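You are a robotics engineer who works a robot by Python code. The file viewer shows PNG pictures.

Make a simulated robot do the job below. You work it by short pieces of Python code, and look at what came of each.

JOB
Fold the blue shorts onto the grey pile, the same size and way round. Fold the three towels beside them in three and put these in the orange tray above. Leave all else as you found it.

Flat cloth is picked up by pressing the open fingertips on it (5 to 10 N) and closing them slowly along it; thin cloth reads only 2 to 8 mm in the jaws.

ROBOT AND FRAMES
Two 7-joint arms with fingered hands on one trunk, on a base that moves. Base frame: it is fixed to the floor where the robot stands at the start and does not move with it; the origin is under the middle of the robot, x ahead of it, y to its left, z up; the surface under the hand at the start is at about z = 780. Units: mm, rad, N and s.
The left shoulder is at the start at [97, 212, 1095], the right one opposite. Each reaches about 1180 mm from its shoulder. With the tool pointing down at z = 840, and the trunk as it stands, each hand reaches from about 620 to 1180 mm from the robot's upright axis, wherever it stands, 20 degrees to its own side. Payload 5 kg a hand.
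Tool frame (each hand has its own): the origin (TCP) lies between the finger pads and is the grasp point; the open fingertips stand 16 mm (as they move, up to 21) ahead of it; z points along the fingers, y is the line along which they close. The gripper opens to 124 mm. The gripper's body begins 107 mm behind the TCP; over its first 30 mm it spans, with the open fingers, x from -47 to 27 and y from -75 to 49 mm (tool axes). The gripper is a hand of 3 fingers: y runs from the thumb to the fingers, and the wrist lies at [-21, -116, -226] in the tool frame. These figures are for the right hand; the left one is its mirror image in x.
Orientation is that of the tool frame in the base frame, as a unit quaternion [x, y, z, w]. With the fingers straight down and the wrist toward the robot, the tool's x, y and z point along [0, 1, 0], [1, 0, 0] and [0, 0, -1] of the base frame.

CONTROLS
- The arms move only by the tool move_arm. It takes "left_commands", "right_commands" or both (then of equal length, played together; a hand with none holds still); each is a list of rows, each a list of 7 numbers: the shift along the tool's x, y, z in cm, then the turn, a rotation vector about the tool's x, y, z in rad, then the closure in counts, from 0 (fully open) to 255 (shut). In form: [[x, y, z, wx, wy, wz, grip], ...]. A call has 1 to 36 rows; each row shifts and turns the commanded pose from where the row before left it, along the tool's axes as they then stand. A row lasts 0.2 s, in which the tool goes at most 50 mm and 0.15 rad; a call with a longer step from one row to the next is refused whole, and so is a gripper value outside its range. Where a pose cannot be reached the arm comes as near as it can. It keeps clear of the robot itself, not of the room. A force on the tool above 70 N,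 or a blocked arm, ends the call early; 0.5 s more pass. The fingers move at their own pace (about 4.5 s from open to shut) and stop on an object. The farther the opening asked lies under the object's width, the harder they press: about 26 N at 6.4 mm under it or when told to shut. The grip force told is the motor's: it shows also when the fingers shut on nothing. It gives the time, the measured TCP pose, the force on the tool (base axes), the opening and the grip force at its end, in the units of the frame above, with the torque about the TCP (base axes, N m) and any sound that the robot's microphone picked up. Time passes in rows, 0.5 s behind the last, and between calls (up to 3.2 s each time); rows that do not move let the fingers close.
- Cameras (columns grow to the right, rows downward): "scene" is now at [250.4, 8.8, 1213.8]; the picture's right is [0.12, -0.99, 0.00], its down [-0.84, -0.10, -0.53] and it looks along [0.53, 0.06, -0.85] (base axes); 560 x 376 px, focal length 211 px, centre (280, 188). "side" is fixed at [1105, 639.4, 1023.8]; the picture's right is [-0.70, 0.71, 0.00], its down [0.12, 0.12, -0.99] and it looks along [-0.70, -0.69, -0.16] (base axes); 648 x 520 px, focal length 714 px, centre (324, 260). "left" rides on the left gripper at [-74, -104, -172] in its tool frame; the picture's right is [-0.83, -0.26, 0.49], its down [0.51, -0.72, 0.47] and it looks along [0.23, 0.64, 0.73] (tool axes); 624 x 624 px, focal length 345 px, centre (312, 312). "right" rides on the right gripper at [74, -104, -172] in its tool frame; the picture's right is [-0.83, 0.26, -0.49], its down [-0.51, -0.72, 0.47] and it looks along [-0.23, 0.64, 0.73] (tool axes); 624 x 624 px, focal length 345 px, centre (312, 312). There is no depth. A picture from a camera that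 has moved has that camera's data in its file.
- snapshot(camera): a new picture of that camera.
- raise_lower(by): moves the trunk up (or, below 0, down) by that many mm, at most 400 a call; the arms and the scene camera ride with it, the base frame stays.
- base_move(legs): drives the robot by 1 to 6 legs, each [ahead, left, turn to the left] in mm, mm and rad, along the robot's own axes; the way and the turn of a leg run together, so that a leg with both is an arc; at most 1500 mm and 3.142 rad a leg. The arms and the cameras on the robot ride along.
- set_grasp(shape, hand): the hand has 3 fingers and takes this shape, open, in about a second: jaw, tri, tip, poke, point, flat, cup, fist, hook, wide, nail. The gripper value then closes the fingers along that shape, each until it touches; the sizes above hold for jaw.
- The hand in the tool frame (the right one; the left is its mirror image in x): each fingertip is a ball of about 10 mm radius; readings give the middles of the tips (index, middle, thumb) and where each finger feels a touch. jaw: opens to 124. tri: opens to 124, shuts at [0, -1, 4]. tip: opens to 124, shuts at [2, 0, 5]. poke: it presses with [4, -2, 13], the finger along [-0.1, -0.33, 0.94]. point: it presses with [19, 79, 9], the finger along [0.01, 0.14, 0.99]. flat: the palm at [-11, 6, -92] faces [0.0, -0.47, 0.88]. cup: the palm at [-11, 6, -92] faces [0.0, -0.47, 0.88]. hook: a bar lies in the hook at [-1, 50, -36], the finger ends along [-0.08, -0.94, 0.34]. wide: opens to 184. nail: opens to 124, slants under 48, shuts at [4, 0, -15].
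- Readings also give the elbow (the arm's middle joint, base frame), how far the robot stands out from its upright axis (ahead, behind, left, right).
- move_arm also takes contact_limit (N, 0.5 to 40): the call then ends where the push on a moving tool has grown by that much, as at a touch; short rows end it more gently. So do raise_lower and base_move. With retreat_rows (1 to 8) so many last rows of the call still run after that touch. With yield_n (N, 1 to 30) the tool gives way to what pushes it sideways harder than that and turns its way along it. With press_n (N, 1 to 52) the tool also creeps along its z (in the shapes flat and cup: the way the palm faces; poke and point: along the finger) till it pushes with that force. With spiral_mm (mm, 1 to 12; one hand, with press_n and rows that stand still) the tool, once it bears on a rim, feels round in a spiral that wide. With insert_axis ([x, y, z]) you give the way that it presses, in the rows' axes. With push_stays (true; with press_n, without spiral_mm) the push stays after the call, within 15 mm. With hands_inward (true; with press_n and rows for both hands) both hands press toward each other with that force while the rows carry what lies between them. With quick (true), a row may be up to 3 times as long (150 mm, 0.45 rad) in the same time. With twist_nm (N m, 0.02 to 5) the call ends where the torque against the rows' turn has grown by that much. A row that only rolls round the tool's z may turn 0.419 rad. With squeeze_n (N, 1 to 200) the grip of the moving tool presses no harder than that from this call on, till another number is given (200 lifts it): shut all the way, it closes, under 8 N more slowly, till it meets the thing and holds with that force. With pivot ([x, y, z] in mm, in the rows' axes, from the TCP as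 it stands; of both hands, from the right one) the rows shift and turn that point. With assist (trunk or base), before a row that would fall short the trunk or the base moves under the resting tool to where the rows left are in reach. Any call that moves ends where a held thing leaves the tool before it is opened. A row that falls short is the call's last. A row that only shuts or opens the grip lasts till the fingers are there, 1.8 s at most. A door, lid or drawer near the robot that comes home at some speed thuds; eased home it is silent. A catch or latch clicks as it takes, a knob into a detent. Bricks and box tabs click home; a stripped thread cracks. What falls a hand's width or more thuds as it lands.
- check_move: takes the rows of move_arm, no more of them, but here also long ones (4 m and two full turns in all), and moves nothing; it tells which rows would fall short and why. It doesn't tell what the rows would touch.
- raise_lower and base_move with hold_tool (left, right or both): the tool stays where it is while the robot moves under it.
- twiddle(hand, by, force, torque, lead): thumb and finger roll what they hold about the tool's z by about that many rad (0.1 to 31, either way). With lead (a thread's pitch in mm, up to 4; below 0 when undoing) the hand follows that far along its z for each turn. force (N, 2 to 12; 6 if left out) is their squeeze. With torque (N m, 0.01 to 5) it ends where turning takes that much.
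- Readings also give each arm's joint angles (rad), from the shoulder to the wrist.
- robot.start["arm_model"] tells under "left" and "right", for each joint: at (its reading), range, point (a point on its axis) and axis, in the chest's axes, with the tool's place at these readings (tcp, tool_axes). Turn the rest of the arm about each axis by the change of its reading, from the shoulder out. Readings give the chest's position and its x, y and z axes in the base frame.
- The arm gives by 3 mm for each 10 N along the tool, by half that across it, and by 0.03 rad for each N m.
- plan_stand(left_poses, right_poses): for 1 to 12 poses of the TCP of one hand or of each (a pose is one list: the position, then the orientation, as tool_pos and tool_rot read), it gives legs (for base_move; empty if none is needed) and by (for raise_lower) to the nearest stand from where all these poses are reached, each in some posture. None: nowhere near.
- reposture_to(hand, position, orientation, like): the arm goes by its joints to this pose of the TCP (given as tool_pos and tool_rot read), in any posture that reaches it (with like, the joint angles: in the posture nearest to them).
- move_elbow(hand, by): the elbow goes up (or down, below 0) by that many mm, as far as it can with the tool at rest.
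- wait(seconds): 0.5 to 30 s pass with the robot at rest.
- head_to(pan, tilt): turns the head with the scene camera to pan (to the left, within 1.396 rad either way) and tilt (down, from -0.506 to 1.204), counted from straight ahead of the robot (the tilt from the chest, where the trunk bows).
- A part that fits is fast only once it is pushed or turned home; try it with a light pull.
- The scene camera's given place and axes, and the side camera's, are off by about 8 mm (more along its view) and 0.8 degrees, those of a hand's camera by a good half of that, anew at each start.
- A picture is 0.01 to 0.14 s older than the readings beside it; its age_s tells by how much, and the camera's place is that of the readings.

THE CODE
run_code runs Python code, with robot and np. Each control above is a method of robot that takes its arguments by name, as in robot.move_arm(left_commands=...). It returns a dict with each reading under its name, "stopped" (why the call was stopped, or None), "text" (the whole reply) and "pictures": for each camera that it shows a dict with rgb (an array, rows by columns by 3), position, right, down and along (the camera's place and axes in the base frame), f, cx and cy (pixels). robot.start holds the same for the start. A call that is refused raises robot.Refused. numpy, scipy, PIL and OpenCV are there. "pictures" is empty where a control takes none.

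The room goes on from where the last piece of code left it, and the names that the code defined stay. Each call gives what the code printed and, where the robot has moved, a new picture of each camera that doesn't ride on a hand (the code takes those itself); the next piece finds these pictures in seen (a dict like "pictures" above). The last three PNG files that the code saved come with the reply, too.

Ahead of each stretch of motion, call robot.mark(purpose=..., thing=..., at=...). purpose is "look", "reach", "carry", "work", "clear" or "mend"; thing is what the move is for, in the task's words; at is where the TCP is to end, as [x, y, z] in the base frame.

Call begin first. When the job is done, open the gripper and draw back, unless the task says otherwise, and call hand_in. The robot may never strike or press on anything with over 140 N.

Request:
begin()

```text
The code runs in /workdir/runs/start0.
t: 0.0
left_tool_pos: [583.0, 372.4, 971.6]
left_tool_rot: [0.709, 0.705, 0.001, -0.004]
left_contact_force: [0.0, 0.0, 0.0]
left_ft_torque: [0.0, 0.0, 0.0]
left_gripper_width: 123.6
left_finger_force: 0.0
left_shape: jaw
left_fingertips: [[-9.5, 70.5, 4.0], [16.6, 70.9, 4.6], [0.1, -71.5, 2.2]]
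left_joint angles: [1.105, 1.293, -0.075, 2.342, 1.208, -1.595, 0.747]
left_elbow: [190.9, 671.0, 993.0]
right_tool_pos: [665.6, -202.0, 922.0]
right_tool_rot: [0.709, 0.705, -0.001, 0.002]
right_contact_force: [0.0, 0.0, 0.0]
right_ft_torque: [0.0, 0.0, 0.0]
right_gripper_width: 123.6
right_finger_force: 0.1
right_shape: jaw
right_fingertips: [[8.3, 70.8, 4.1], [-16.0, 72.0, 6.3], [-0.3, -71.9, 2.3]]
right_joint angles: [1.588, 0.892, -0.712, 2.269, -2.255, 1.772, -2.161]
right_elbow: [374.0, -569.0, 935.8]
trunk travel left (down, up): [-284.0, 280.0]
robot x, y, heading: [-1.3, 2.3, 0.006]
stands out: [760.0, 300.0, 760.0, 660.0]
chest position: [80.9, -0.0, 1106.6]
chest axes: [[0.8118, 0.0, -0.584], [0.0, 1.0, 0.0], [0.584, 0.0, 0.8118]]
head pan, tilt: [0.115, 1.007]
at 0 s; pictures: scene, side
```

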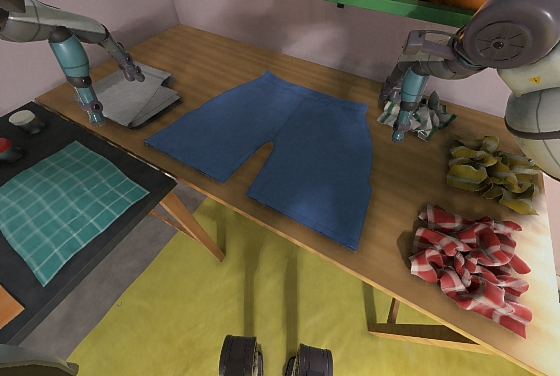

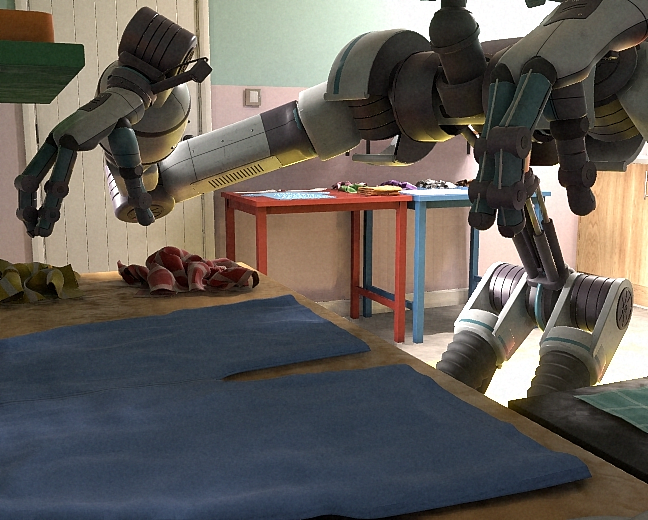

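```python
import numpy as np, cv2, json
from PIL import Image
print(robot.start.keys())
print({k:v for k,v in robot.start.items() if k not in ('pictures','text')})
def save(p,name,s=1):
    im=Image.fromarray(p['rgb'])
    if s!=1: im=im.resize((int(im.width*s),int(im.height*s)),Image.LANCZOS)
    im.save(name)
S0=robot.start['pictures']
print({k:{a:b for a,b in v.items() if a!='rgb'} for k,v in S0.items()})
save(S0['scene'],'scene0.png',3)
r=robot.snapshot(camera='left'); print(r.keys())
L0=r['pictures']['left']; save(L0,'left0.png',1.5)
R0=robot.snapshot(camera='right')['pictures']['right']; save(R0,'right0.png',1.5)
```

```text
dict_keys(['stopped', 'text', 't', 'left_tool_pos', 'left_tool_rot', 'left_contact_force', 'left_ft_torque', 'left_gripper_width', 'left_finger_force', 'left_shape', 'left_fingertips', 'left_joint angles', 'left_elbow', 'right_tool_pos', 'right_tool_rot', 'right_contact_force', 'right_ft_torque', 'right_gripper_width', 'right_finger_force', 'right_shape', 'right_fingertips', 'right_joint angles', 'right_elbow', 'trunk travel left (down, up)', 'robot x, y, heading', 'stands out', 'chest position', 'chest axes', 'head pan, tilt', 'pictures', 'arm_model'])
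{'stopped': None, 't': 0.0, 'left_tool_pos': [583.0, 372.4, 971.6], 'left_tool_rot': [0.709, 0.705, 0.001, -0.004], 'left_contact_force': [0.0, 0.0, 0.0], 'left_ft_torque': [0.0, 0.0, 0.0], 'left_gripper_width': 123.6, 'left_finger_force': 0.0, 'left_shape': 'jaw', 'left_fingertips': [[-9.5, 70.5, 4.0], [16.6, 70.9, 4.6], [0.1, -71.5, 2.2]], 'left_joint angles': [1.105, 1.293, -0.075, 2.342, 1.208, -1.595, 0.747], 'left_elbow': [190.9, 671.0, 993.0], 'right_tool_pos': [665.6, -202.0, 922.0], 'right_tool_rot': [0.709, 0.705, -0.001, 0.002], 'right_contact_force': [0.0, 0.0, 0.0], 'right_ft_torque': [0.0, 0.0, 0.0], 'right_gripper_width': 123.6, 'right_finger_force': 0.1, 'right_shape': 'jaw', 'right_fingertips': [[8.3, 70.8, 4.1], [-16.0, 72.0, 6.3], [-0.3, -71.9, 2.3]], 'right_joint angles': [1.588, 0.892, -0.712, 2.269, -2.255, 1.772, -2.161], 'right_elbow': [374.0, -569.0, 935.8], 'trunk travel left (down, up)': [-284.0, 280.0], 'robot x, y, heading': [-1.3, 2.3, 0.006], 'stands out': [760.0, 300.0, 760.0, 660.0], 'chest position': [80.9, -0.0, 1106.6], 'chest axes': [[0.8118, 0.0, -0.584], [0.0, 1.0, 0.0], [0.584, 0.0, 0.8118]], 'head pan, tilt': [0.115, 1.007], 'arm_model': {'left': {'at': [1.10479, 1.29364, -0.07435, 2.34206, 1.20707, -1.59541, 0.74735], 'range': [[-1.15192, 2.96706], [-0.40143, 2.56563], [-2.56563, 2.56563], [0.03491, 2.51327], [-2.86234, 2.86234], [-2.00713, 2.00713], [-3.00197, 3.00197]], 'point': [[20.0, 127.9, 0.0], [20.0, 211.7, 0.0], [55.1, 349.8, -17.6], [155.3, 671.1, -28.0], [202.2, 598.6, 89.5], [261.3, 392.9, 300.1], [313.7, 393.0, 283.6]], 'axis': [[0.0, -1.0, 0.0], [0.4493, 0.0, 0.8934], [-0.2444, -0.9619, 0.1229], [0.8235, -0.2728, -0.4974], [-0.1967, 0.6851, -0.7014], [-0.2043, -0.7283, -0.6541], [-0.9538, -0.0023, 0.3004]], 'slides':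 [False, False, False, False, False, False, False], 'tcp': [486.5, 372.4, 183.7], 'tool_axes': [[0.0001, 1.0, 0.0079], [0.8139, -0.0047, 0.581], [0.581, 0.0063, -0.8139]]}, 'right': {'at': [1.5879, 0.89239, -0.71244, 2.2684, -2.25427, 1.77116, -2.16089], 'range': [[-1.15192, 2.96706], [-0.40143, 2.56563], [-2.56563, 2.56563], [0.03491, 2.51327], [-2.86234, 2.86234], [-2.00713, 2.00713], [-3.00197, 3.00197]], 'point': [[20.0, -128.0, 0.0], [20.0, -211.7, 0.0], [110.1, -323.5, 1.5], [338.0, -569.5, 32.6], [363.5, -466.3, 132.5], [356.5, -221.7, 306.5], [409.1, -222.1, 290.3]], 'axis': [[0.0, -1.0, 0.0], [0.0171, 0.0, -0.9999], [0.6275, -0.7785, 0.0107], [-0.6003, -0.4749, 0.6435], [-0.0231, 0.8145, 0.5796], [-0.2408, 0.5582, -0.794], [0.9555, -0.0074, -0.295]], 'slides': [False, False, False, False, False, False, False], 'tcp': [582.6, -202.1, 191.5], 'tool_axes': [[0.0077, 1.0, -0.0002], [0.8106, -0.0061, 0.5856], [0.5856, -0.0046, -0.8106]]}}}
{'scene': {'position': array([ 250.4,    8.8, 1213.8]), 'right': array([ 0.1156, -0.9933,  0.    ]), 'down': array([-0.8394, -0.0977, -0.5347]), 'along': array([ 0.5311,  0.0618, -0.8451]), 'f': 210.8, 'cx': 280.0, 'cy': 188.0, 'age_s': 0.031}, 'right': {'position': array([ 562.1, -127.4, 1093.3]), 'right': array([ 0.2567, -0.8299,  0.4954]), 'down': array([-0.7254, -0.5042, -0.4687]), 'along': array([ 0.6387, -0.239 , -0.7315]), 'f': 344.7, 'cx': 312.0, 'cy': 312.0, 'age_s': 0.023}, 'left': {'position': array([ 479.8,  298.6, 1143. ]), 'right': array([-0.2694, -0.8253, -0.4964]), 'down': array([-0.722 ,  0.5141, -0.4631]), 'along': array([ 0.6374,  0.2336, -0.7343]), 'f': 344.7, 'cx': 312.0, 'cy': 312.0, 'age_s': 0.026}, 'side': {'position': array([1105. ,  639.4, 1023.8]), 'right': array([-0.7034,  0.7108,  0.    ]), 'down': array([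 0.1169,  0.1157, -0.9864]), 'along': array([-0.7011, -0.6938, -0.1645]), 'f': 714.3, 'cx': 324.0, 'cy': 260.0, 'age_s': 0.097}}
dict_keys(['stopped', 'text', 'taken', 'pictures'])
at 0 s; pictures: scene0.png, left0.png, right0.png
```

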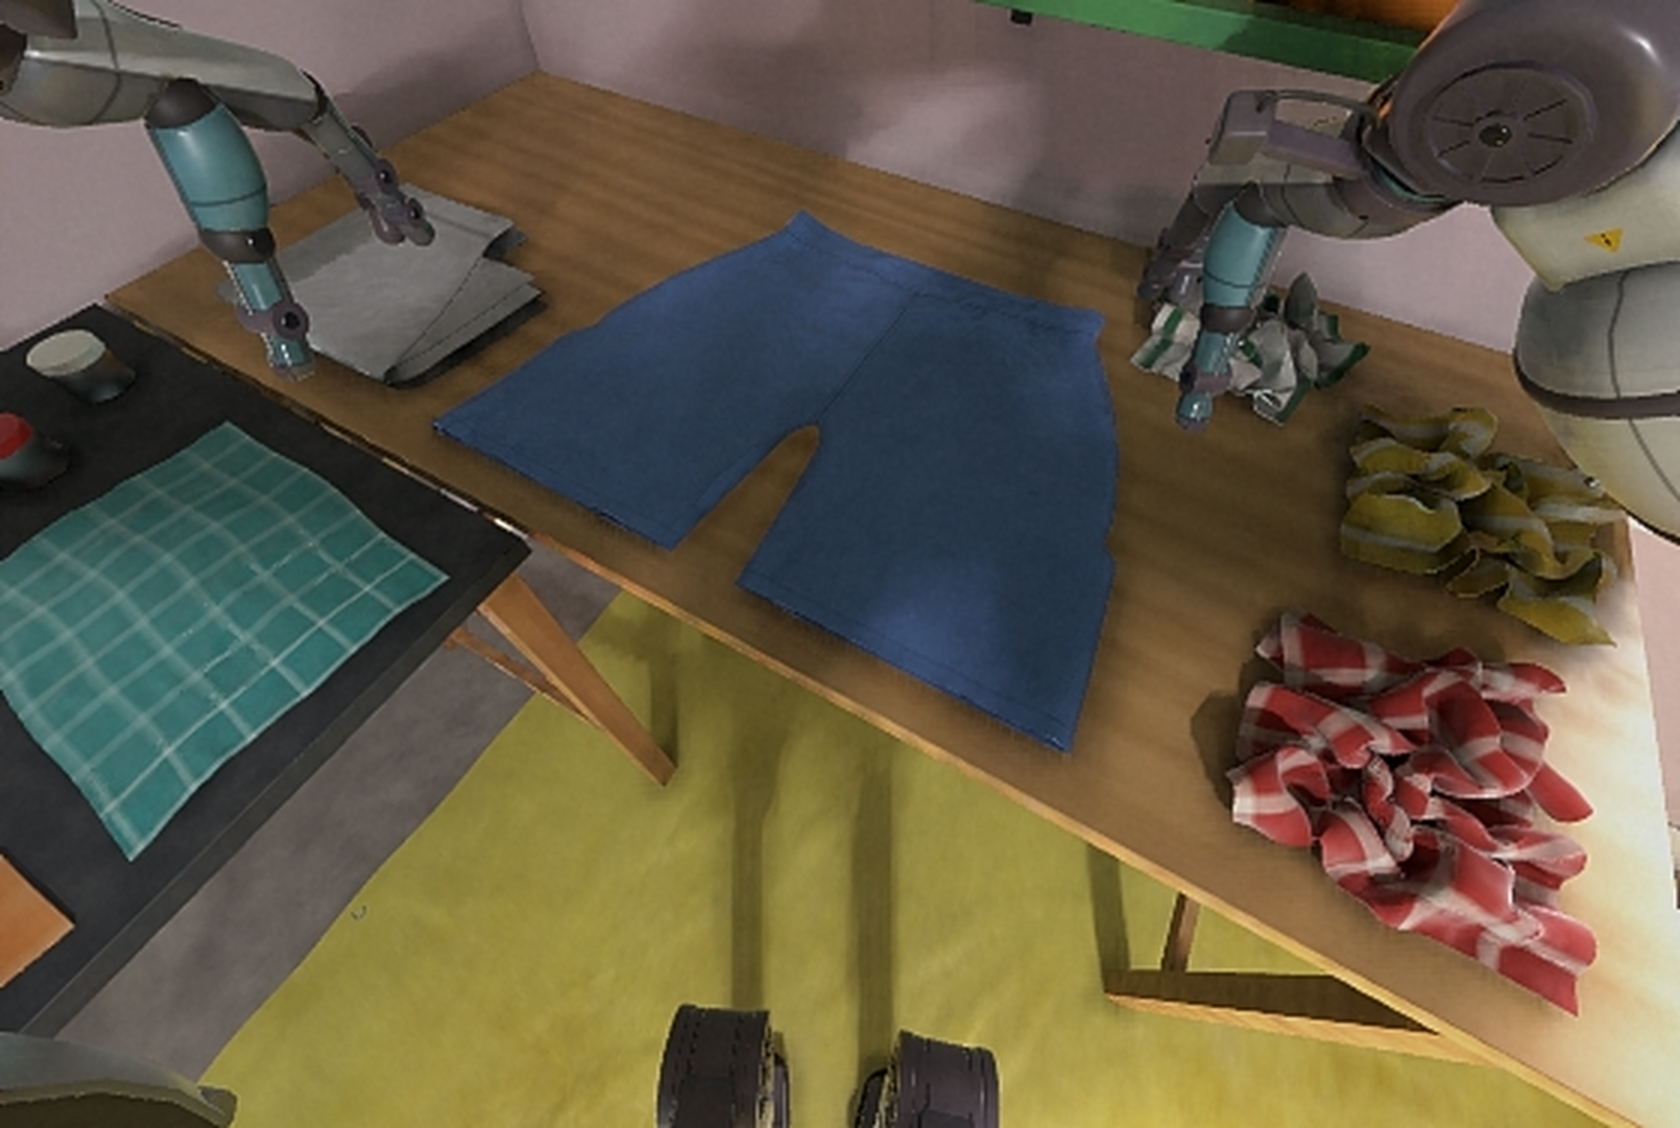

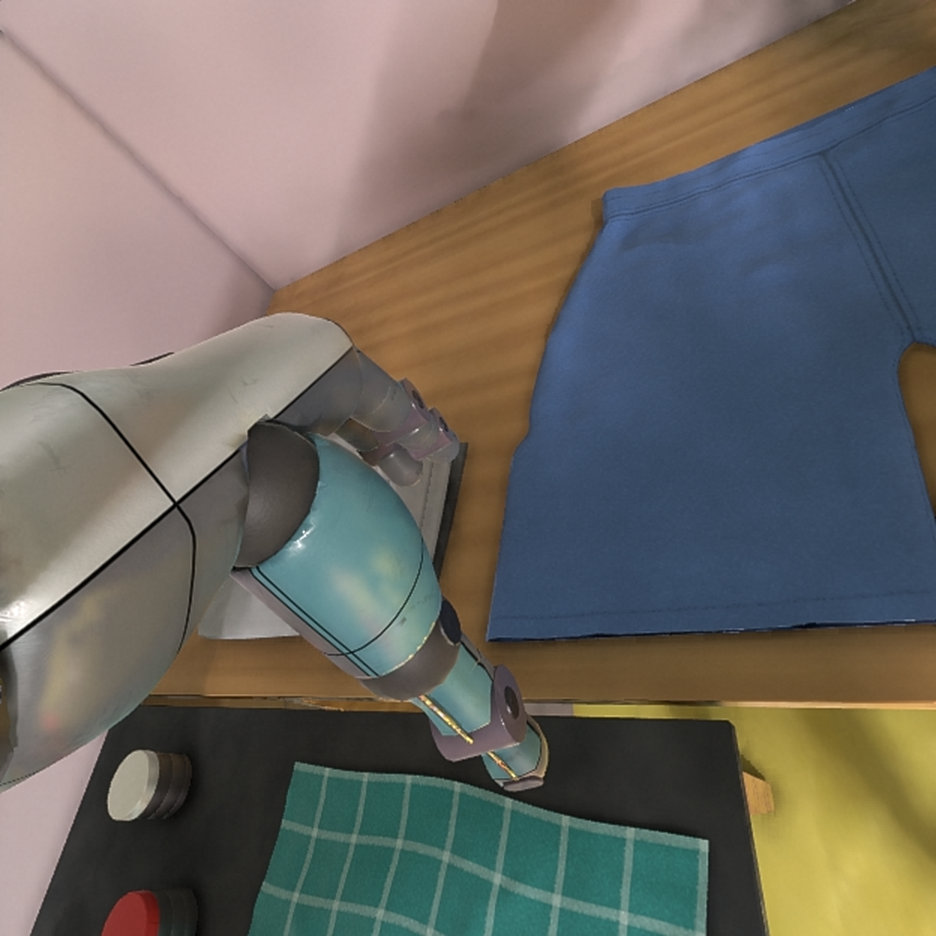

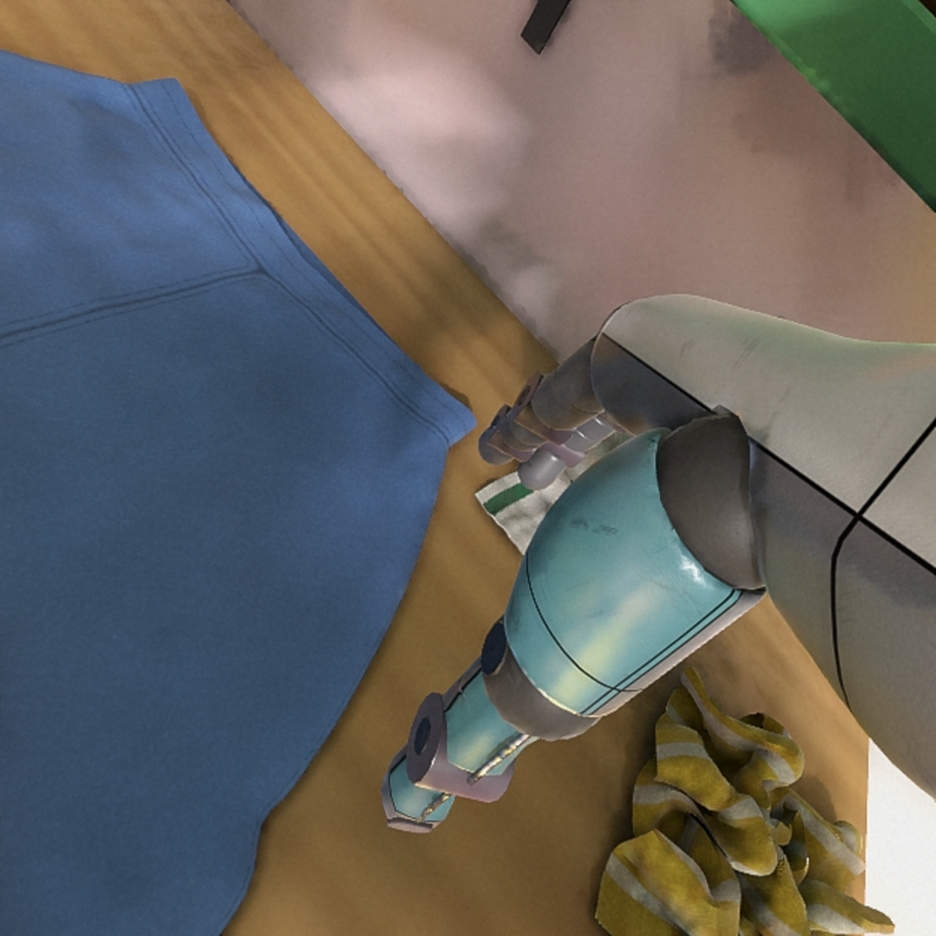

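```python
from scipy.spatial.transform import Rotation as Rot
ZT=780.
def ray(p,u,v):
    d=np.array(p['along'])+np.array(p['right'])*(u-p['cx'])/p['f']+np.array(p['down'])*(v-p['cy'])/p['f']
    return np.array(p['position']),d
def hit(p,u,v,z=None):
    z=ZT if z is None else z
    o,d=ray(p,u,v); return o+d*(z-o[2])/d[2]
def proj(p,P):
    P=np.asarray(P,float)-np.array(p['position'])
    w=P@np.array(p['along'])
    return np.stack([p['cx']+p['f']*(P@np.array(p['right']))/w,p['cy']+p['f']*(P@np.array(p['down']))/w],-1),w
sc=S0['scene']
for n,(u,v) in dict(frontL=(104/3,297/3),backL=(540/3,70/3),backR=(1513/3,353/3),front2=(1600/3,1128/3),front3=(530/3,533/3),right1=(1630/3,520/3),right2=(1679/3,930/3),
   wl=(803/3,211/3),wr=(1103/3,314/3),ll=(433/3,425/3),li=(672/3,549/3),ri=(737/3,582/3),rr=(1070/3,753/3),cr=(815/3,425/3)).items():
    print(n,hit(sc,u,v).round(0))
def tri(obs):
    A=np.zeros((3,3));b=np.zeros(3)
    for p,u,v in obs:
        o,d=ray(p,u,v); d=d/np.linalg.norm(d); M=np.eye(3)-np.outer(d,d);A+=M;b+=M@o
    X=np.linalg.solve(A,b)
    return X,[ (proj(p,X)[0]-[u,v]).round(1) for p,u,v in obs]
sd=S0['side']
print(tri([(sc,803/3,211/3),(L0,606/1.5,190/1.5),(R0,176/1.5,79/1.5)]))
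print(tri([(sc,433/3,425/3),(L0,487/1.5,640/1.5),(sd,591,477)]))
print(tri([(sc,1070/3,753/3),(sd,292,295)]))
print(tri([(sc,737/3,582/3),(sd,370,351)]))
print(tri([(sc,1103/3,314/3),(R0,476/1.5,420/1.5)]))
save(sd,'side0.png',2)
```

```text
frontL [776. 891. 780.]
backL [1399.  627.  780.]
backR [ 858. -618.  780.]
front2 [ 225. -391.  780.]
front3 [524. 302. 780.]
right1 [ 644. -621.  780.]
right2 [ 325. -484.  780.]
wl [1038.  147.  780.]
wr [ 874. -205.  780.]
ll [633. 440. 780.]
li [522. 180. 780.]
ri [497. 120. 780.]
rr [ 390. -133.  780.]
cr [674.  82. 780.]
(array([1029.32681176,  146.90790958,  789.69868455]), [array([-0.4, -1.3]), array([-0.4, -1.4]), array([-0.9,  5.6])])
(array([631.18772313, 440.52702339, 785.63285157]), [array([-1.6, -1.1]), array([ 4.5, -1.1]), array([2.1, 2.5])])
(array([ 388.39592907, -132.1940509 ,  793.12772627]), [array([ 1.6, -1.3]), array([2.5, 1.2])])
(array([497.10802289, 117.12129118, 782.95687969]), [array([ 1.1, -0.7]), array([2.6, 0.5])])
(array([ 945.77829098, -234.07661495,  728.10123506]), [array([1. , 0.6]), array([-1.4, -2.2])])
at 0 s; pictures: side0.png
```

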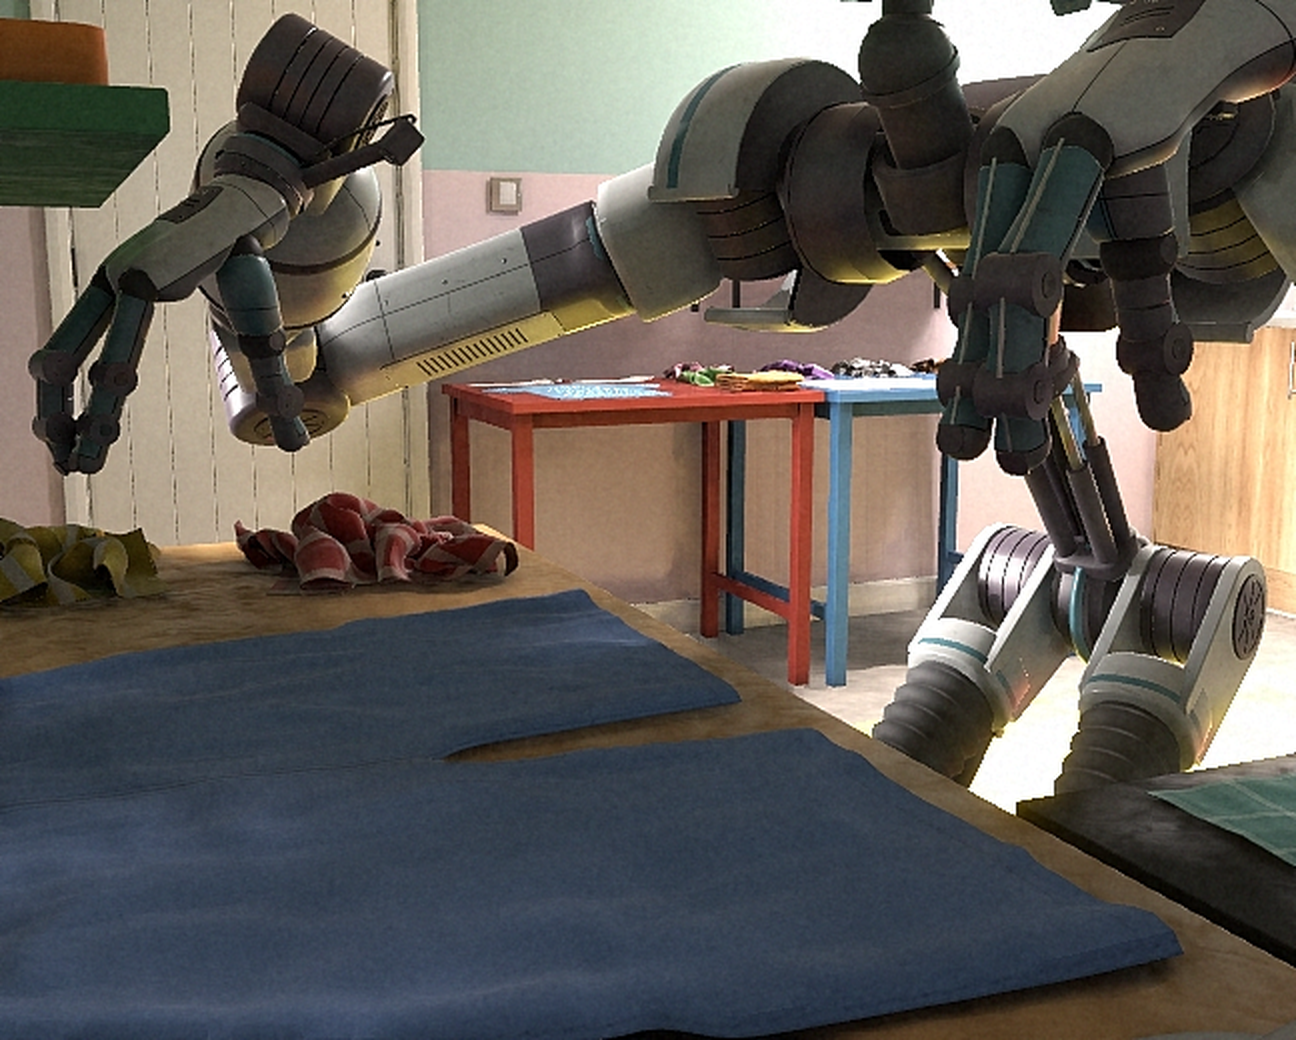

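```python
TH=np.radians(-23.2)
A_=np.array([np.cos(TH),np.sin(TH),0]);B_=np.array([-np.sin(TH),np.cos(TH),0]);Z_=np.array([0,0,1.])
def W(a,b,z=None): return a*A_+b*B_+Z_*(ZT if z is None else z)
def T(P): P=np.asarray(P,float); return np.array([P@A_,P@B_,P[2]])
def ortho(p,name=None,a=(300,1100),b=(-400,1200),z=None,s=1.0,grid=100,marks=()):
    z=ZT if z is None else z
    aa=np.arange(a[1],a[0],-1/s); bb=np.arange(b[1],b[0],-1/s)
    Bm,Am=np.meshgrid(bb,aa)
    P=Am[...,None]*A_+Bm[...,None]*B_+Z_*z
    uv,w=proj(p,P)
    uv[w<=0]=-1
    im=cv2.remap(p['rgb'],uv[...,0].astype(np.float32),uv[...,1].astype(np.float32),cv2.INTER_CUBIC)
    im=np.ascontiguousarray(im)
    if grid:
        ov=im.copy()
        for g in range(int(np.ceil(a[0]/grid))*grid,int(a[1])+1,grid):
            y=int((a[1]-g)*s); cv2.line(ov,(0,y),(im.shape[1],y),(255,255,255),1); cv2.putText(im,str(g),(2,y-2),0,0.45,(255,255,0),1); cv2.putText(ov,str(g),(2,y-2),0,0.45,(255,255,0),1)
        for g in range(int(np.ceil(b[0]/grid))*grid,int(b[1])+1,grid):
            x=int((b[1]-g)*s); cv2.line(ov,(x,0),(x,im.shape[0]),(255,255,255),1); cv2.putText(im,str(g),(x+2,12),0,0.45,(0,255,255),1); cv2.putText(ov,str(g),(x+2,12),0,0.45,(0,255,255),1)
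        im=cv2.addWeighted(im,0.75,ov,0.25,0)
    for m in marks:
        cv2.circle(im,(int((b[1]-m[1])*s),int((a[1]-m[0])*s)),4,(255,0,255),1)
    if name: Image.fromarray(im).save(name)
    return im
ortho(sc,'o1.png',a=(-100,1100),b=(-400,1200))
ortho(L0,'o2.png',a=(200,1100),b=(200,1200))
```

```text
at 0 s; pictures: o1.png, o2.png
```

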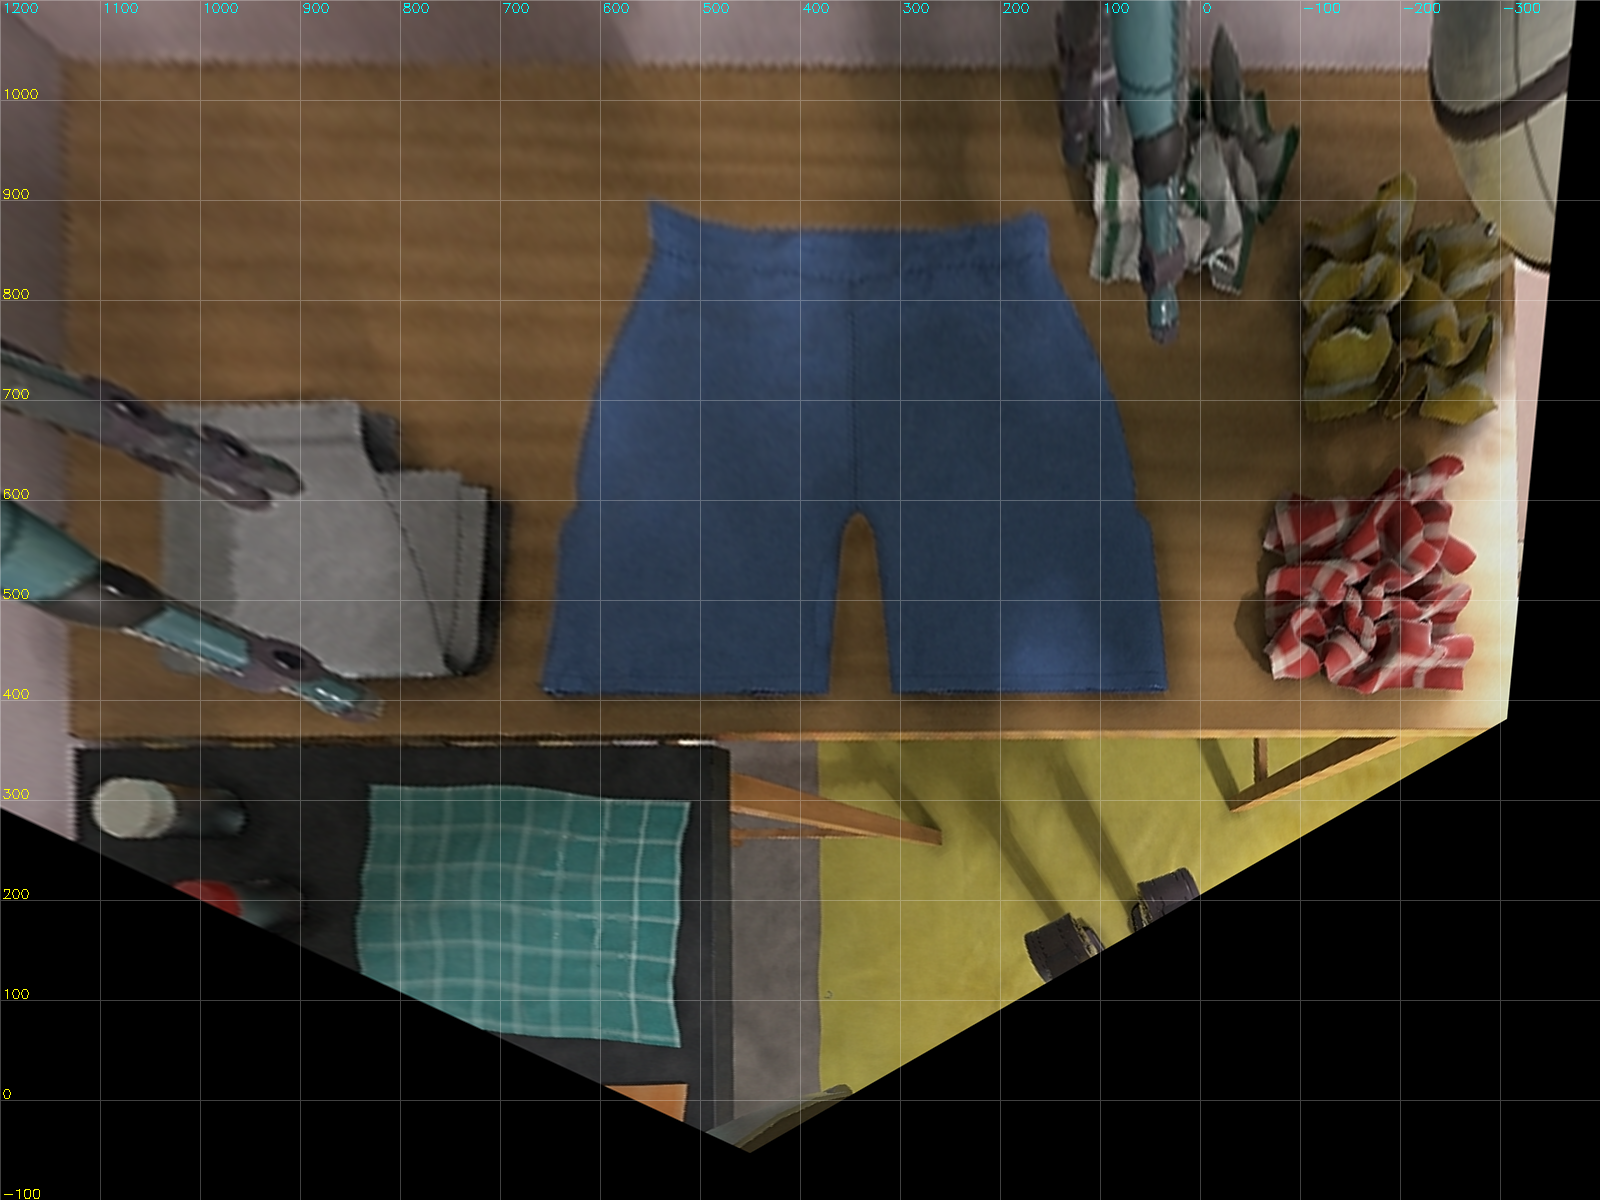

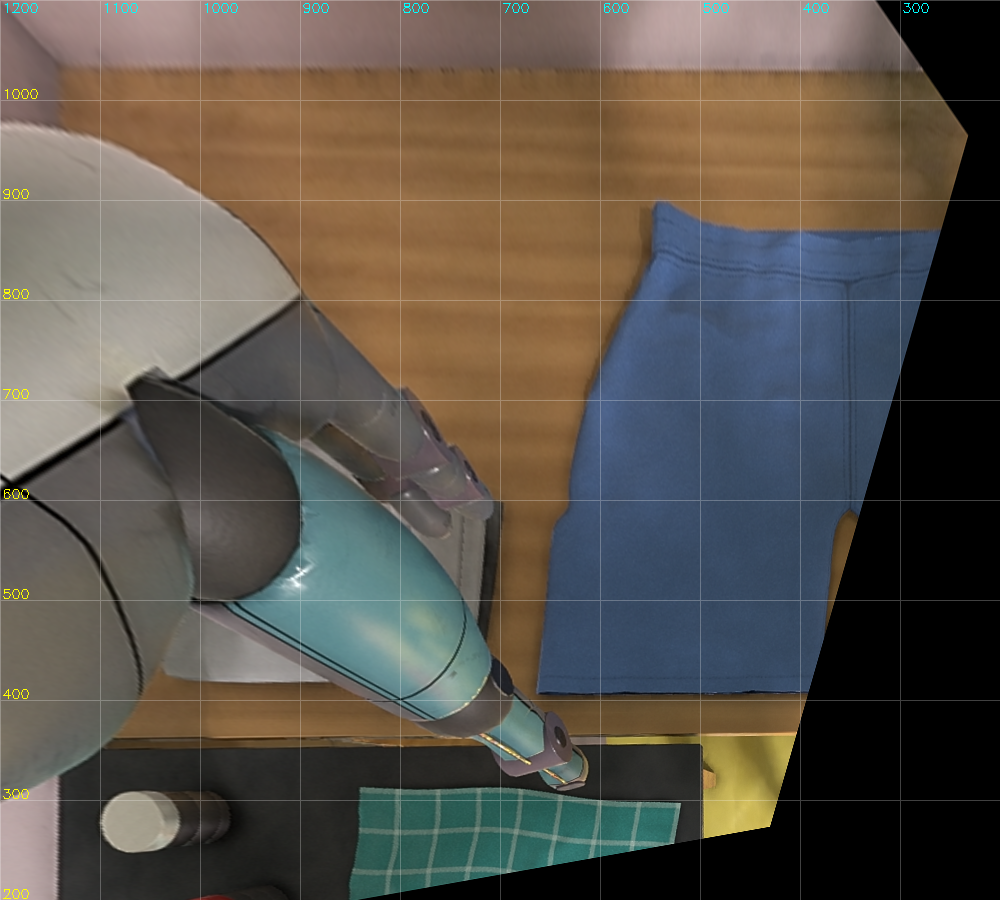

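```python
robot.mark(purpose="look",thing="orange tray on the shelf",at=[665.6,-202.0,922.0])
r=robot.head_to(pan=-0.35,tilt=0.25)
print(r['text'])
print(r['pictures'].keys())
H1=robot.snapshot(camera='scene')['pictures']['scene']; save(H1,'h1.png',3)
print({a:b for a,b in H1.items() if a!='rgb'})
```

```text
t: 1.5
left_tool_pos: [583.0, 372.4, 971.6]
left_tool_rot: [0.709, 0.705, 0.001, -0.004]
left_contact_force: [0.1, 0.2, 0.0]
left_ft_torque: [-0.04, 0.01, -0.02]
left_gripper_width: 123.6
left_finger_force: 0.1
left_shape: jaw
left_fingertips: [[-9.5, 70.5, 4.0], [16.6, 70.9, 4.6], [0.1, -71.5, 2.2]]
left_joint angles: [1.105, 1.293, -0.075, 2.342, 1.208, -1.595, 0.747]
left_elbow: [190.9, 671.0, 993.0]
right_tool_pos: [665.6, -202.0, 922.0]
right_tool_rot: [0.709, 0.705, -0.001, 0.002]
right_contact_force: [-0.1, 0.0, 0.1]
right_ft_torque: [0.0, 0.01, 0.0]
right_gripper_width: 123.6
right_finger_force: 0.1
right_shape: jaw
right_fingertips: [[8.3, 70.8, 4.1], [-16.0, 72.0, 6.3], [-0.3, -71.9, 2.3]]
right_joint angles: [1.588, 0.892, -0.712, 2.269, -2.255, 1.772, -2.161]
right_elbow: [374.0, -569.0, 935.8]
trunk travel left (down, up): [-284.0, 280.0]
robot x, y, heading: [-1.3, 2.3, 0.006]
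stands out: [760.0, 300.0, 760.0, 660.0]
chest position: [80.8, -0.0, 1106.6]
chest axes: [[0.8118, 0.0, -0.584], [0.0, 1.0, 0.0], [0.584, 0.0, 0.8118]]
head pan, tilt: [-0.351, 0.251]
dict_keys([])
{'position': array([ 274. ,  -36.2, 1285.3]), 'right': array([-0.3444, -0.9388,  0.    ]), 'down': array([-0.2333,  0.0856, -0.9686]), 'along': array([ 0.9094, -0.3336, -0.2485]), 'f': 210.8, 'cx': 280.0, 'cy': 188.0, 'age_s': 0.038}
at 2 s; pictures: scene, side, h1.png
```

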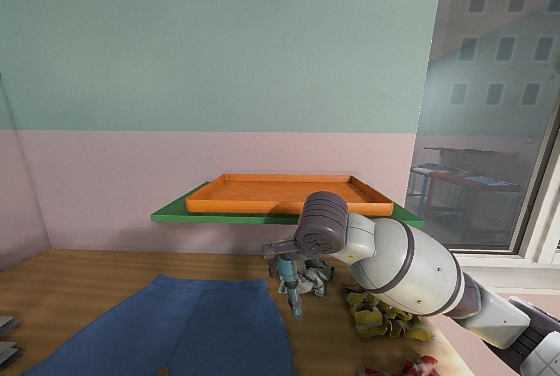

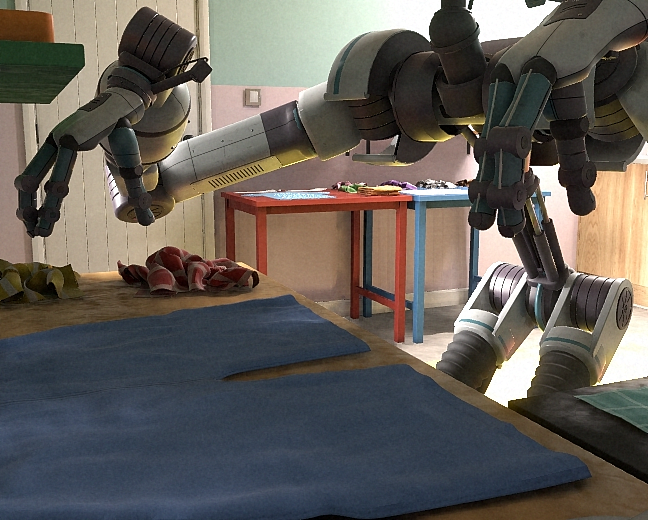

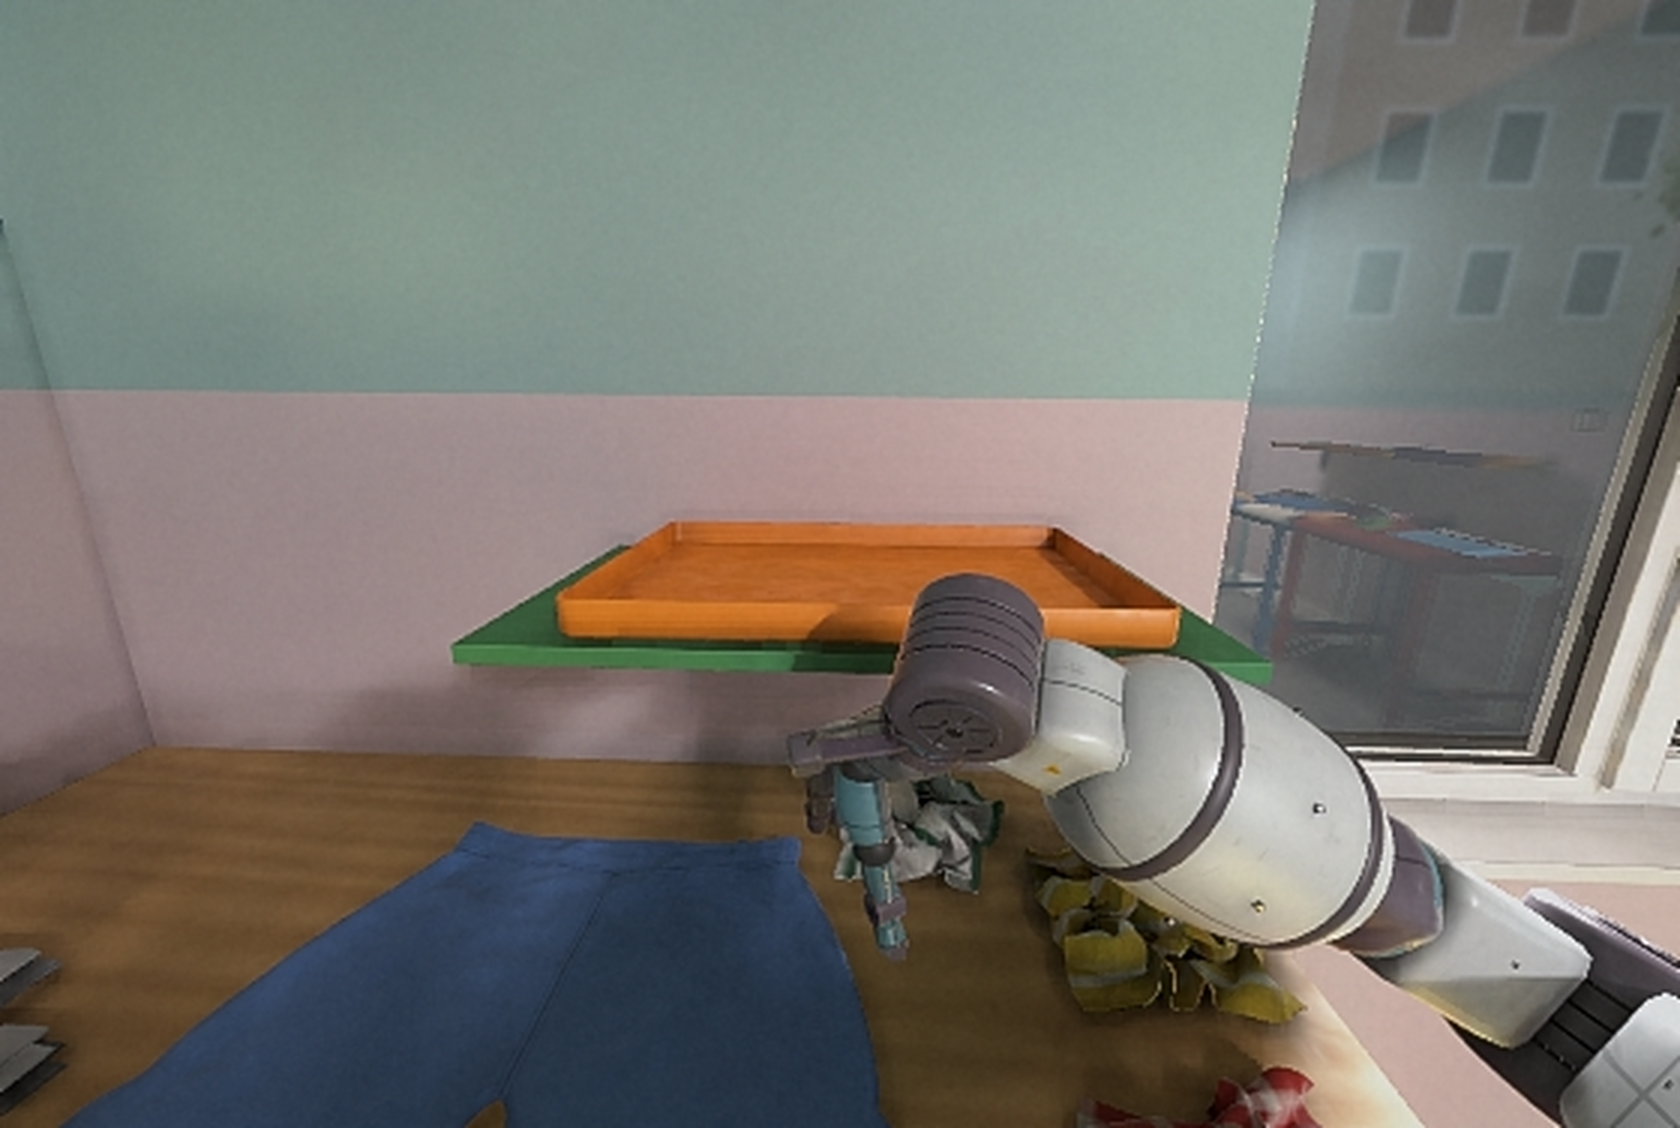

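```python
def hitA(p,u,v,a):
    o,d=ray(p,u,v); return T(o+d*(a-o@A_)/(d@A_))
print('shelf FL top',[ (T(x[0]).round(0),x[1]) for x in [tri([(H1,453/3,646/3),(sd,0,42)])]])
print('shelf FL top',[ (T(x[0]).round(0),x[1]) for x in [tri([(H1,453/3,646/3),(sd,84,45)])]])
print('shelf FR top',[ (T(x[0]).round(0),x[1]) for x in [tri([(H1,1270/3,661/3),(sd,84,45)])]])
print('shelf FR bot',[ (T(x[0]).round(0),x[1]) for x in [tri([(H1,1270/3,682/3),(sd,52,103)])]])
print('shelf FL bot',[ (T(x[0]).round(0),x[1]) for x in [tri([(H1,453/3,665/3),(sd,84,66)])]])
print('shelf BL on wall',hitA(H1,620/3,546/3,1035))
print('tray back rim',hitA(H1,672/3,521/3,1020),hitA(H1,1052/3,526/3,1020))
for z in (1100,1110,1120):
    print(z,[T(hit(H1,u/3,v/3,z)).round(0) for u,v in [(453,646),(1270,661),(620,546),(562,636),(1177,646)]])
for z in (1130,1140,1150):
    print(z,[T(hit(H1,u/3,v/3,z)).round(0) for u,v in [(558,598),(1178,609),(672,521),(1052,526)]])
print(T(sd['position']))
print(T(robot.start['left_tool_pos']),T(robot.start['right_tool_pos']))
```

```text
shelf FL top [(array([ 776.,  447., 1084.]), [array([-0.2, -3.6]), array([ 5.4, 13.5])])]
shelf FL top [(array([ 719.,  406., 1098.]), [array([ 0. , -0.3]), array([0.3, 0.9])])]
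shelf FR top [(array([ 667., -178., 1147.]), [array([ -2.4, -13. ]), array([ 7.8, 15.5])])]
shelf FR bot [(array([ 726., -227., 1082.]), [array([-0.2, -1.1]), array([0.7, 1.4])])]
shelf FL bot [(array([ 720.,  410., 1082.]), [array([ 0. , -0.3]), array([0.4, 1. ])])]
shelf BL on wall [1035.          395.94968079 1107.57308034]
tray back rim [1020.          321.66435866 1143.34970989] [1020.         -138.16511177 1141.84262239]
1100 [array([ 713.,  402., 1100.]), array([ 717., -219., 1100.]), array([1068.,  410., 1100.]), array([ 739.,  327., 1100.]), array([ 743., -164., 1100.])]
1110 [array([ 689.,  384., 1110.]), array([ 692., -203., 1110.]), array([1025.,  392., 1110.]), array([ 713.,  314., 1110.]), array([ 718., -151., 1110.])]
1120 [array([ 665.,  367., 1120.]), array([ 668., -187., 1120.]), array([ 981.,  373., 1120.]), array([ 688.,  300., 1120.]), array([ 692., -138., 1120.])]
1130 [array([ 747.,  331., 1130.]), array([ 745., -162., 1130.]), array([1091.,  345., 1130.]), array([1082., -156., 1130.])]
1140 [array([ 716.,  315., 1140.]), array([ 714., -146., 1140.]), array([1038.,  327., 1140.]), array([1030., -141., 1140.])]
1150 [array([ 685.,  298., 1150.]), array([ 683., -131., 1150.]), array([ 985.,  310., 1150.]), array([ 977., -126., 1150.])]
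[ 763.75809288 1023.00094602 1023.8       ]
[389.15193565 571.95413363 971.6       ] [691.35274755  76.54239649 922.        ]
at 2 s; pictures: none, as the robot has not moved
```

```python
AM=robot.start['arm_model']
def fk(hand,q,chest=None):
    m=AM[hand]; R=np.eye(3); t=np.zeros(3); pts=[]
    for i in range(7):
        ax=np.array(m['axis'][i]); p=np.array(m['point'][i])
        pts.append(R@p+t)
        Ri=Rot.from_rotvec(ax/np.linalg.norm(ax)*(q[i]-m['at'][i])).as_matrix()
        t=R@(p-Ri@p)+t; R=R@Ri
    P=R@np.array(m['tcp'])+t; M=R@np.array(m['tool_axes']).T
    pts=np.array(pts)
    if chest is not None:
        c,C=chest; P=c+C@P; M=C@M; pts=pts@C.T+c
    return P,M,pts
ch=(np.array(robot.start['chest position']),np.array(robot.start['chest axes']).T)
for h in ('left','right'):
    P,M,pts=fk(h,robot.start[h+'_joint angles'],ch); print(h,P.round(0),pts.round(0))
    print(np.linalg.norm(pts[3]-pts[1]),np.linalg.norm(pts[5]-pts[3]),np.linalg.norm(pts[6]-pts[5]),np.linalg.norm(P-pts[5]))
def Rtool(yaw=0,pitch=0,roll=0):
    # yaw (deg, table frame, direction of tool y = thumb->fingers), pitch: fingers tilt toward tool-y heading, roll about that heading
    y=np.radians(yaw)+TH
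    R0=np.array([[0,1,0],[1,0,0],[0,0,-1.]]).T
    return Rot.from_euler('z',y).as_matrix()@Rot.from_euler('x',np.radians(roll)).as_matrix()@Rot.from_euler('y',-np.radians(pitch)).as_matrix()@R0
def pose(a,b,z,yaw=0,pitch=0,roll=0): return list(W(a,b,z))+list(Rot.from_matrix(Rtool(yaw,pitch,roll)).as_quat())
print(Rtool(0,30).round(2))
r=robot.plan_stand(left_poses=[pose(430,630,795,20),pose(430,350,1000,0),pose(430,60,800,0)],right_poses=[pose(860,530,795,20),pose(860,350,900,0,30),pose(860,170,800,0,30)]); print(r)
r=robot.plan_stand(left_poses=[pose(590,330,795,0),pose(430,1020,830,50)],right_poses=[pose(590,80,795,0),pose(430,770,830,50)]); print(r)
r=robot.plan_stand(left_poses=[pose(880,200,1130,0,20)],right_poses=[pose(880,-50,1130,0,20)]); print(r)
```

```text
left [583. 372. 971.] [[  97.  128. 1095.]
 [  97.  212. 1095.]
 [ 115.  350. 1060.]
 [ 191.  671.  993.]
 [ 297.  598. 1061.]
 [ 468.  393. 1197.]
 [ 501.  393. 1153.]]
479.72897774634987 443.0460388732663 54.93857548038759 254.34048670973817
right [ 666. -202.  922.] [[  97. -128. 1095.]
 [  97. -212. 1095.]
 [ 171. -323. 1044.]
 [ 374. -569.  936.]
 [ 453. -466. 1002.]
 [ 549. -222. 1147.]
 [ 582. -222. 1104.]]
479.80755971219804 443.0958906123546 55.04169252237115 254.43115271877957
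[[ 0.39  0.8   0.46]
 [ 0.92 -0.34 -0.2 ]
 [ 0.    0.5  -0.87]]
{'stopped': None, 'text': 'legs: [[0.0, 0.0, 0.262]]\nby: -200.0', 'legs': [[0.0, 0.0, 0.262]], 'by': -200.0, 'pictures': {}}
{'stopped': None, 'text': 'legs: [[75.0, 150.0, 0.0]]\nby: 100.0', 'legs': [[75.0, 150.0, 0.0]], 'by': 100.0, 'pictures': {}}
{'stopped': None, 'text': 'legs: []\nby: 0.0', 'legs': [], 'by': 0.0, 'pictures': {}}
at 2 s; pictures: scene, side
```

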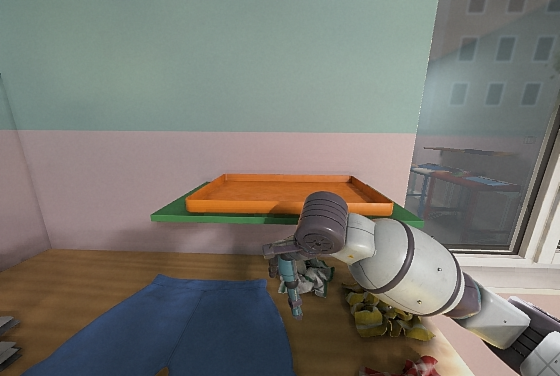

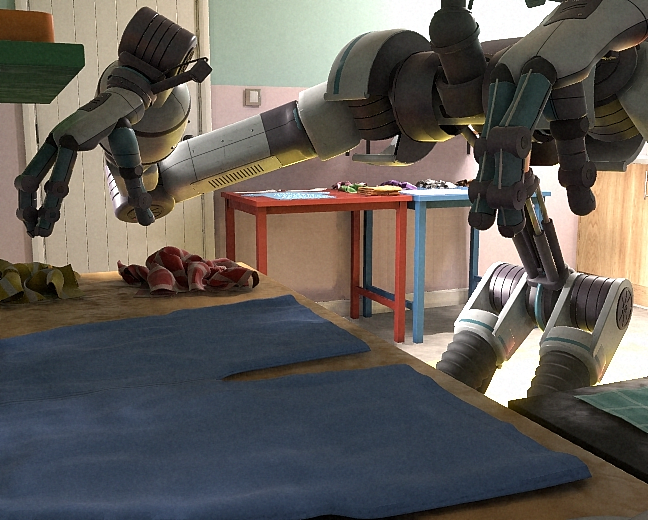

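```python
x=tri([(sc,530/3,551/3),(sd,509,403),(L0,733/1.5,722/1.5)]); print('black corner',T(x[0]).round(0),x[1])
print('black leg foot',T(hit(sc,668/3,785/3,0)).round(0),'table leg foot',T(hit(sc,1108/3,995/3,0)).round(0))
robot.mark(purpose="look",thing="grey pile and blue shorts",at=[583.0,372.4,971.6])
r=robot.raise_lower(by=170,hold_tool='both')
r=robot.head_to(pan=0.45,tilt=0.9)
ST=r
def brief(r):
    print('stopped',r['stopped'],'t',r['t'])
    for h in ('left','right'):
        print(h,'T',T(r[h+'_tool_pos']).round(1),'F',r[h+'_contact_force'],'w',r[h+'_gripper_width'],'ff',r[h+'_finger_force'],'elbow',T(r[h+'_elbow']).round(0),'q',r[h+'_joint angles'])
    print('robot',T(list(r['robot x, y, heading'][:2])+[0]).round(0)[:2],round(np.degrees(r['robot x, y, heading'][2]-TH),1),'chest',T(r['chest position']).round(0),r['trunk travel left (down, up)'],r['chest axes'][0])
brief(r)
H2=robot.snapshot(camera='scene')['pictures']['scene']; save(H2,'h2.png',3)
ortho(H2,'o1.png',a=(300,1100),b=(-100,1200),s=1.2)
print({a:b for a,b in H2.items() if a!='rgb'})
```

```text
black corner [355. 489. 772.] [array([-2.3, -2.9]), array([1.8, 5.9]), array([12.1,  2.4])]
black leg foot [312. 524.   0.] table leg foot [ 402. -283.    0.]
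stopped None t 6.1
left T [389.3 571.6 971.4] F [0.2, -0.5, -0.2] w 123.6 ff 0.0 elbow [-142.  657. 1100.] q [0.597, 1.222, -0.143, 2.293, 0.89, -1.333, 0.738]
right T [691.4  76.5 921.5] F [-0.1, 0.2, 0.0] w 123.6 ff 0.0 elbow [ 504. -412. 1056.] q [1.222, 0.925, -0.899, 2.164, -2.503, 1.466, -2.14]
robot [-2.  2.] 23.5 chest [  45.   19. 1270.] [-454.0, 110.0] [0.9042, 0.0, -0.4271]
{'position': array([ 201.5,   35.9, 1401.1]), 'right': array([ 0.434 , -0.9009,  0.    ]), 'down': array([-0.7062, -0.3402, -0.621 ]), 'along': array([ 0.5595,  0.2695, -0.7838]), 'f': 210.8, 'cx': 280.0, 'cy': 188.0, 'age_s': 0.02}
at 6 s; pictures: scene, side, h2.png, o1.png
```

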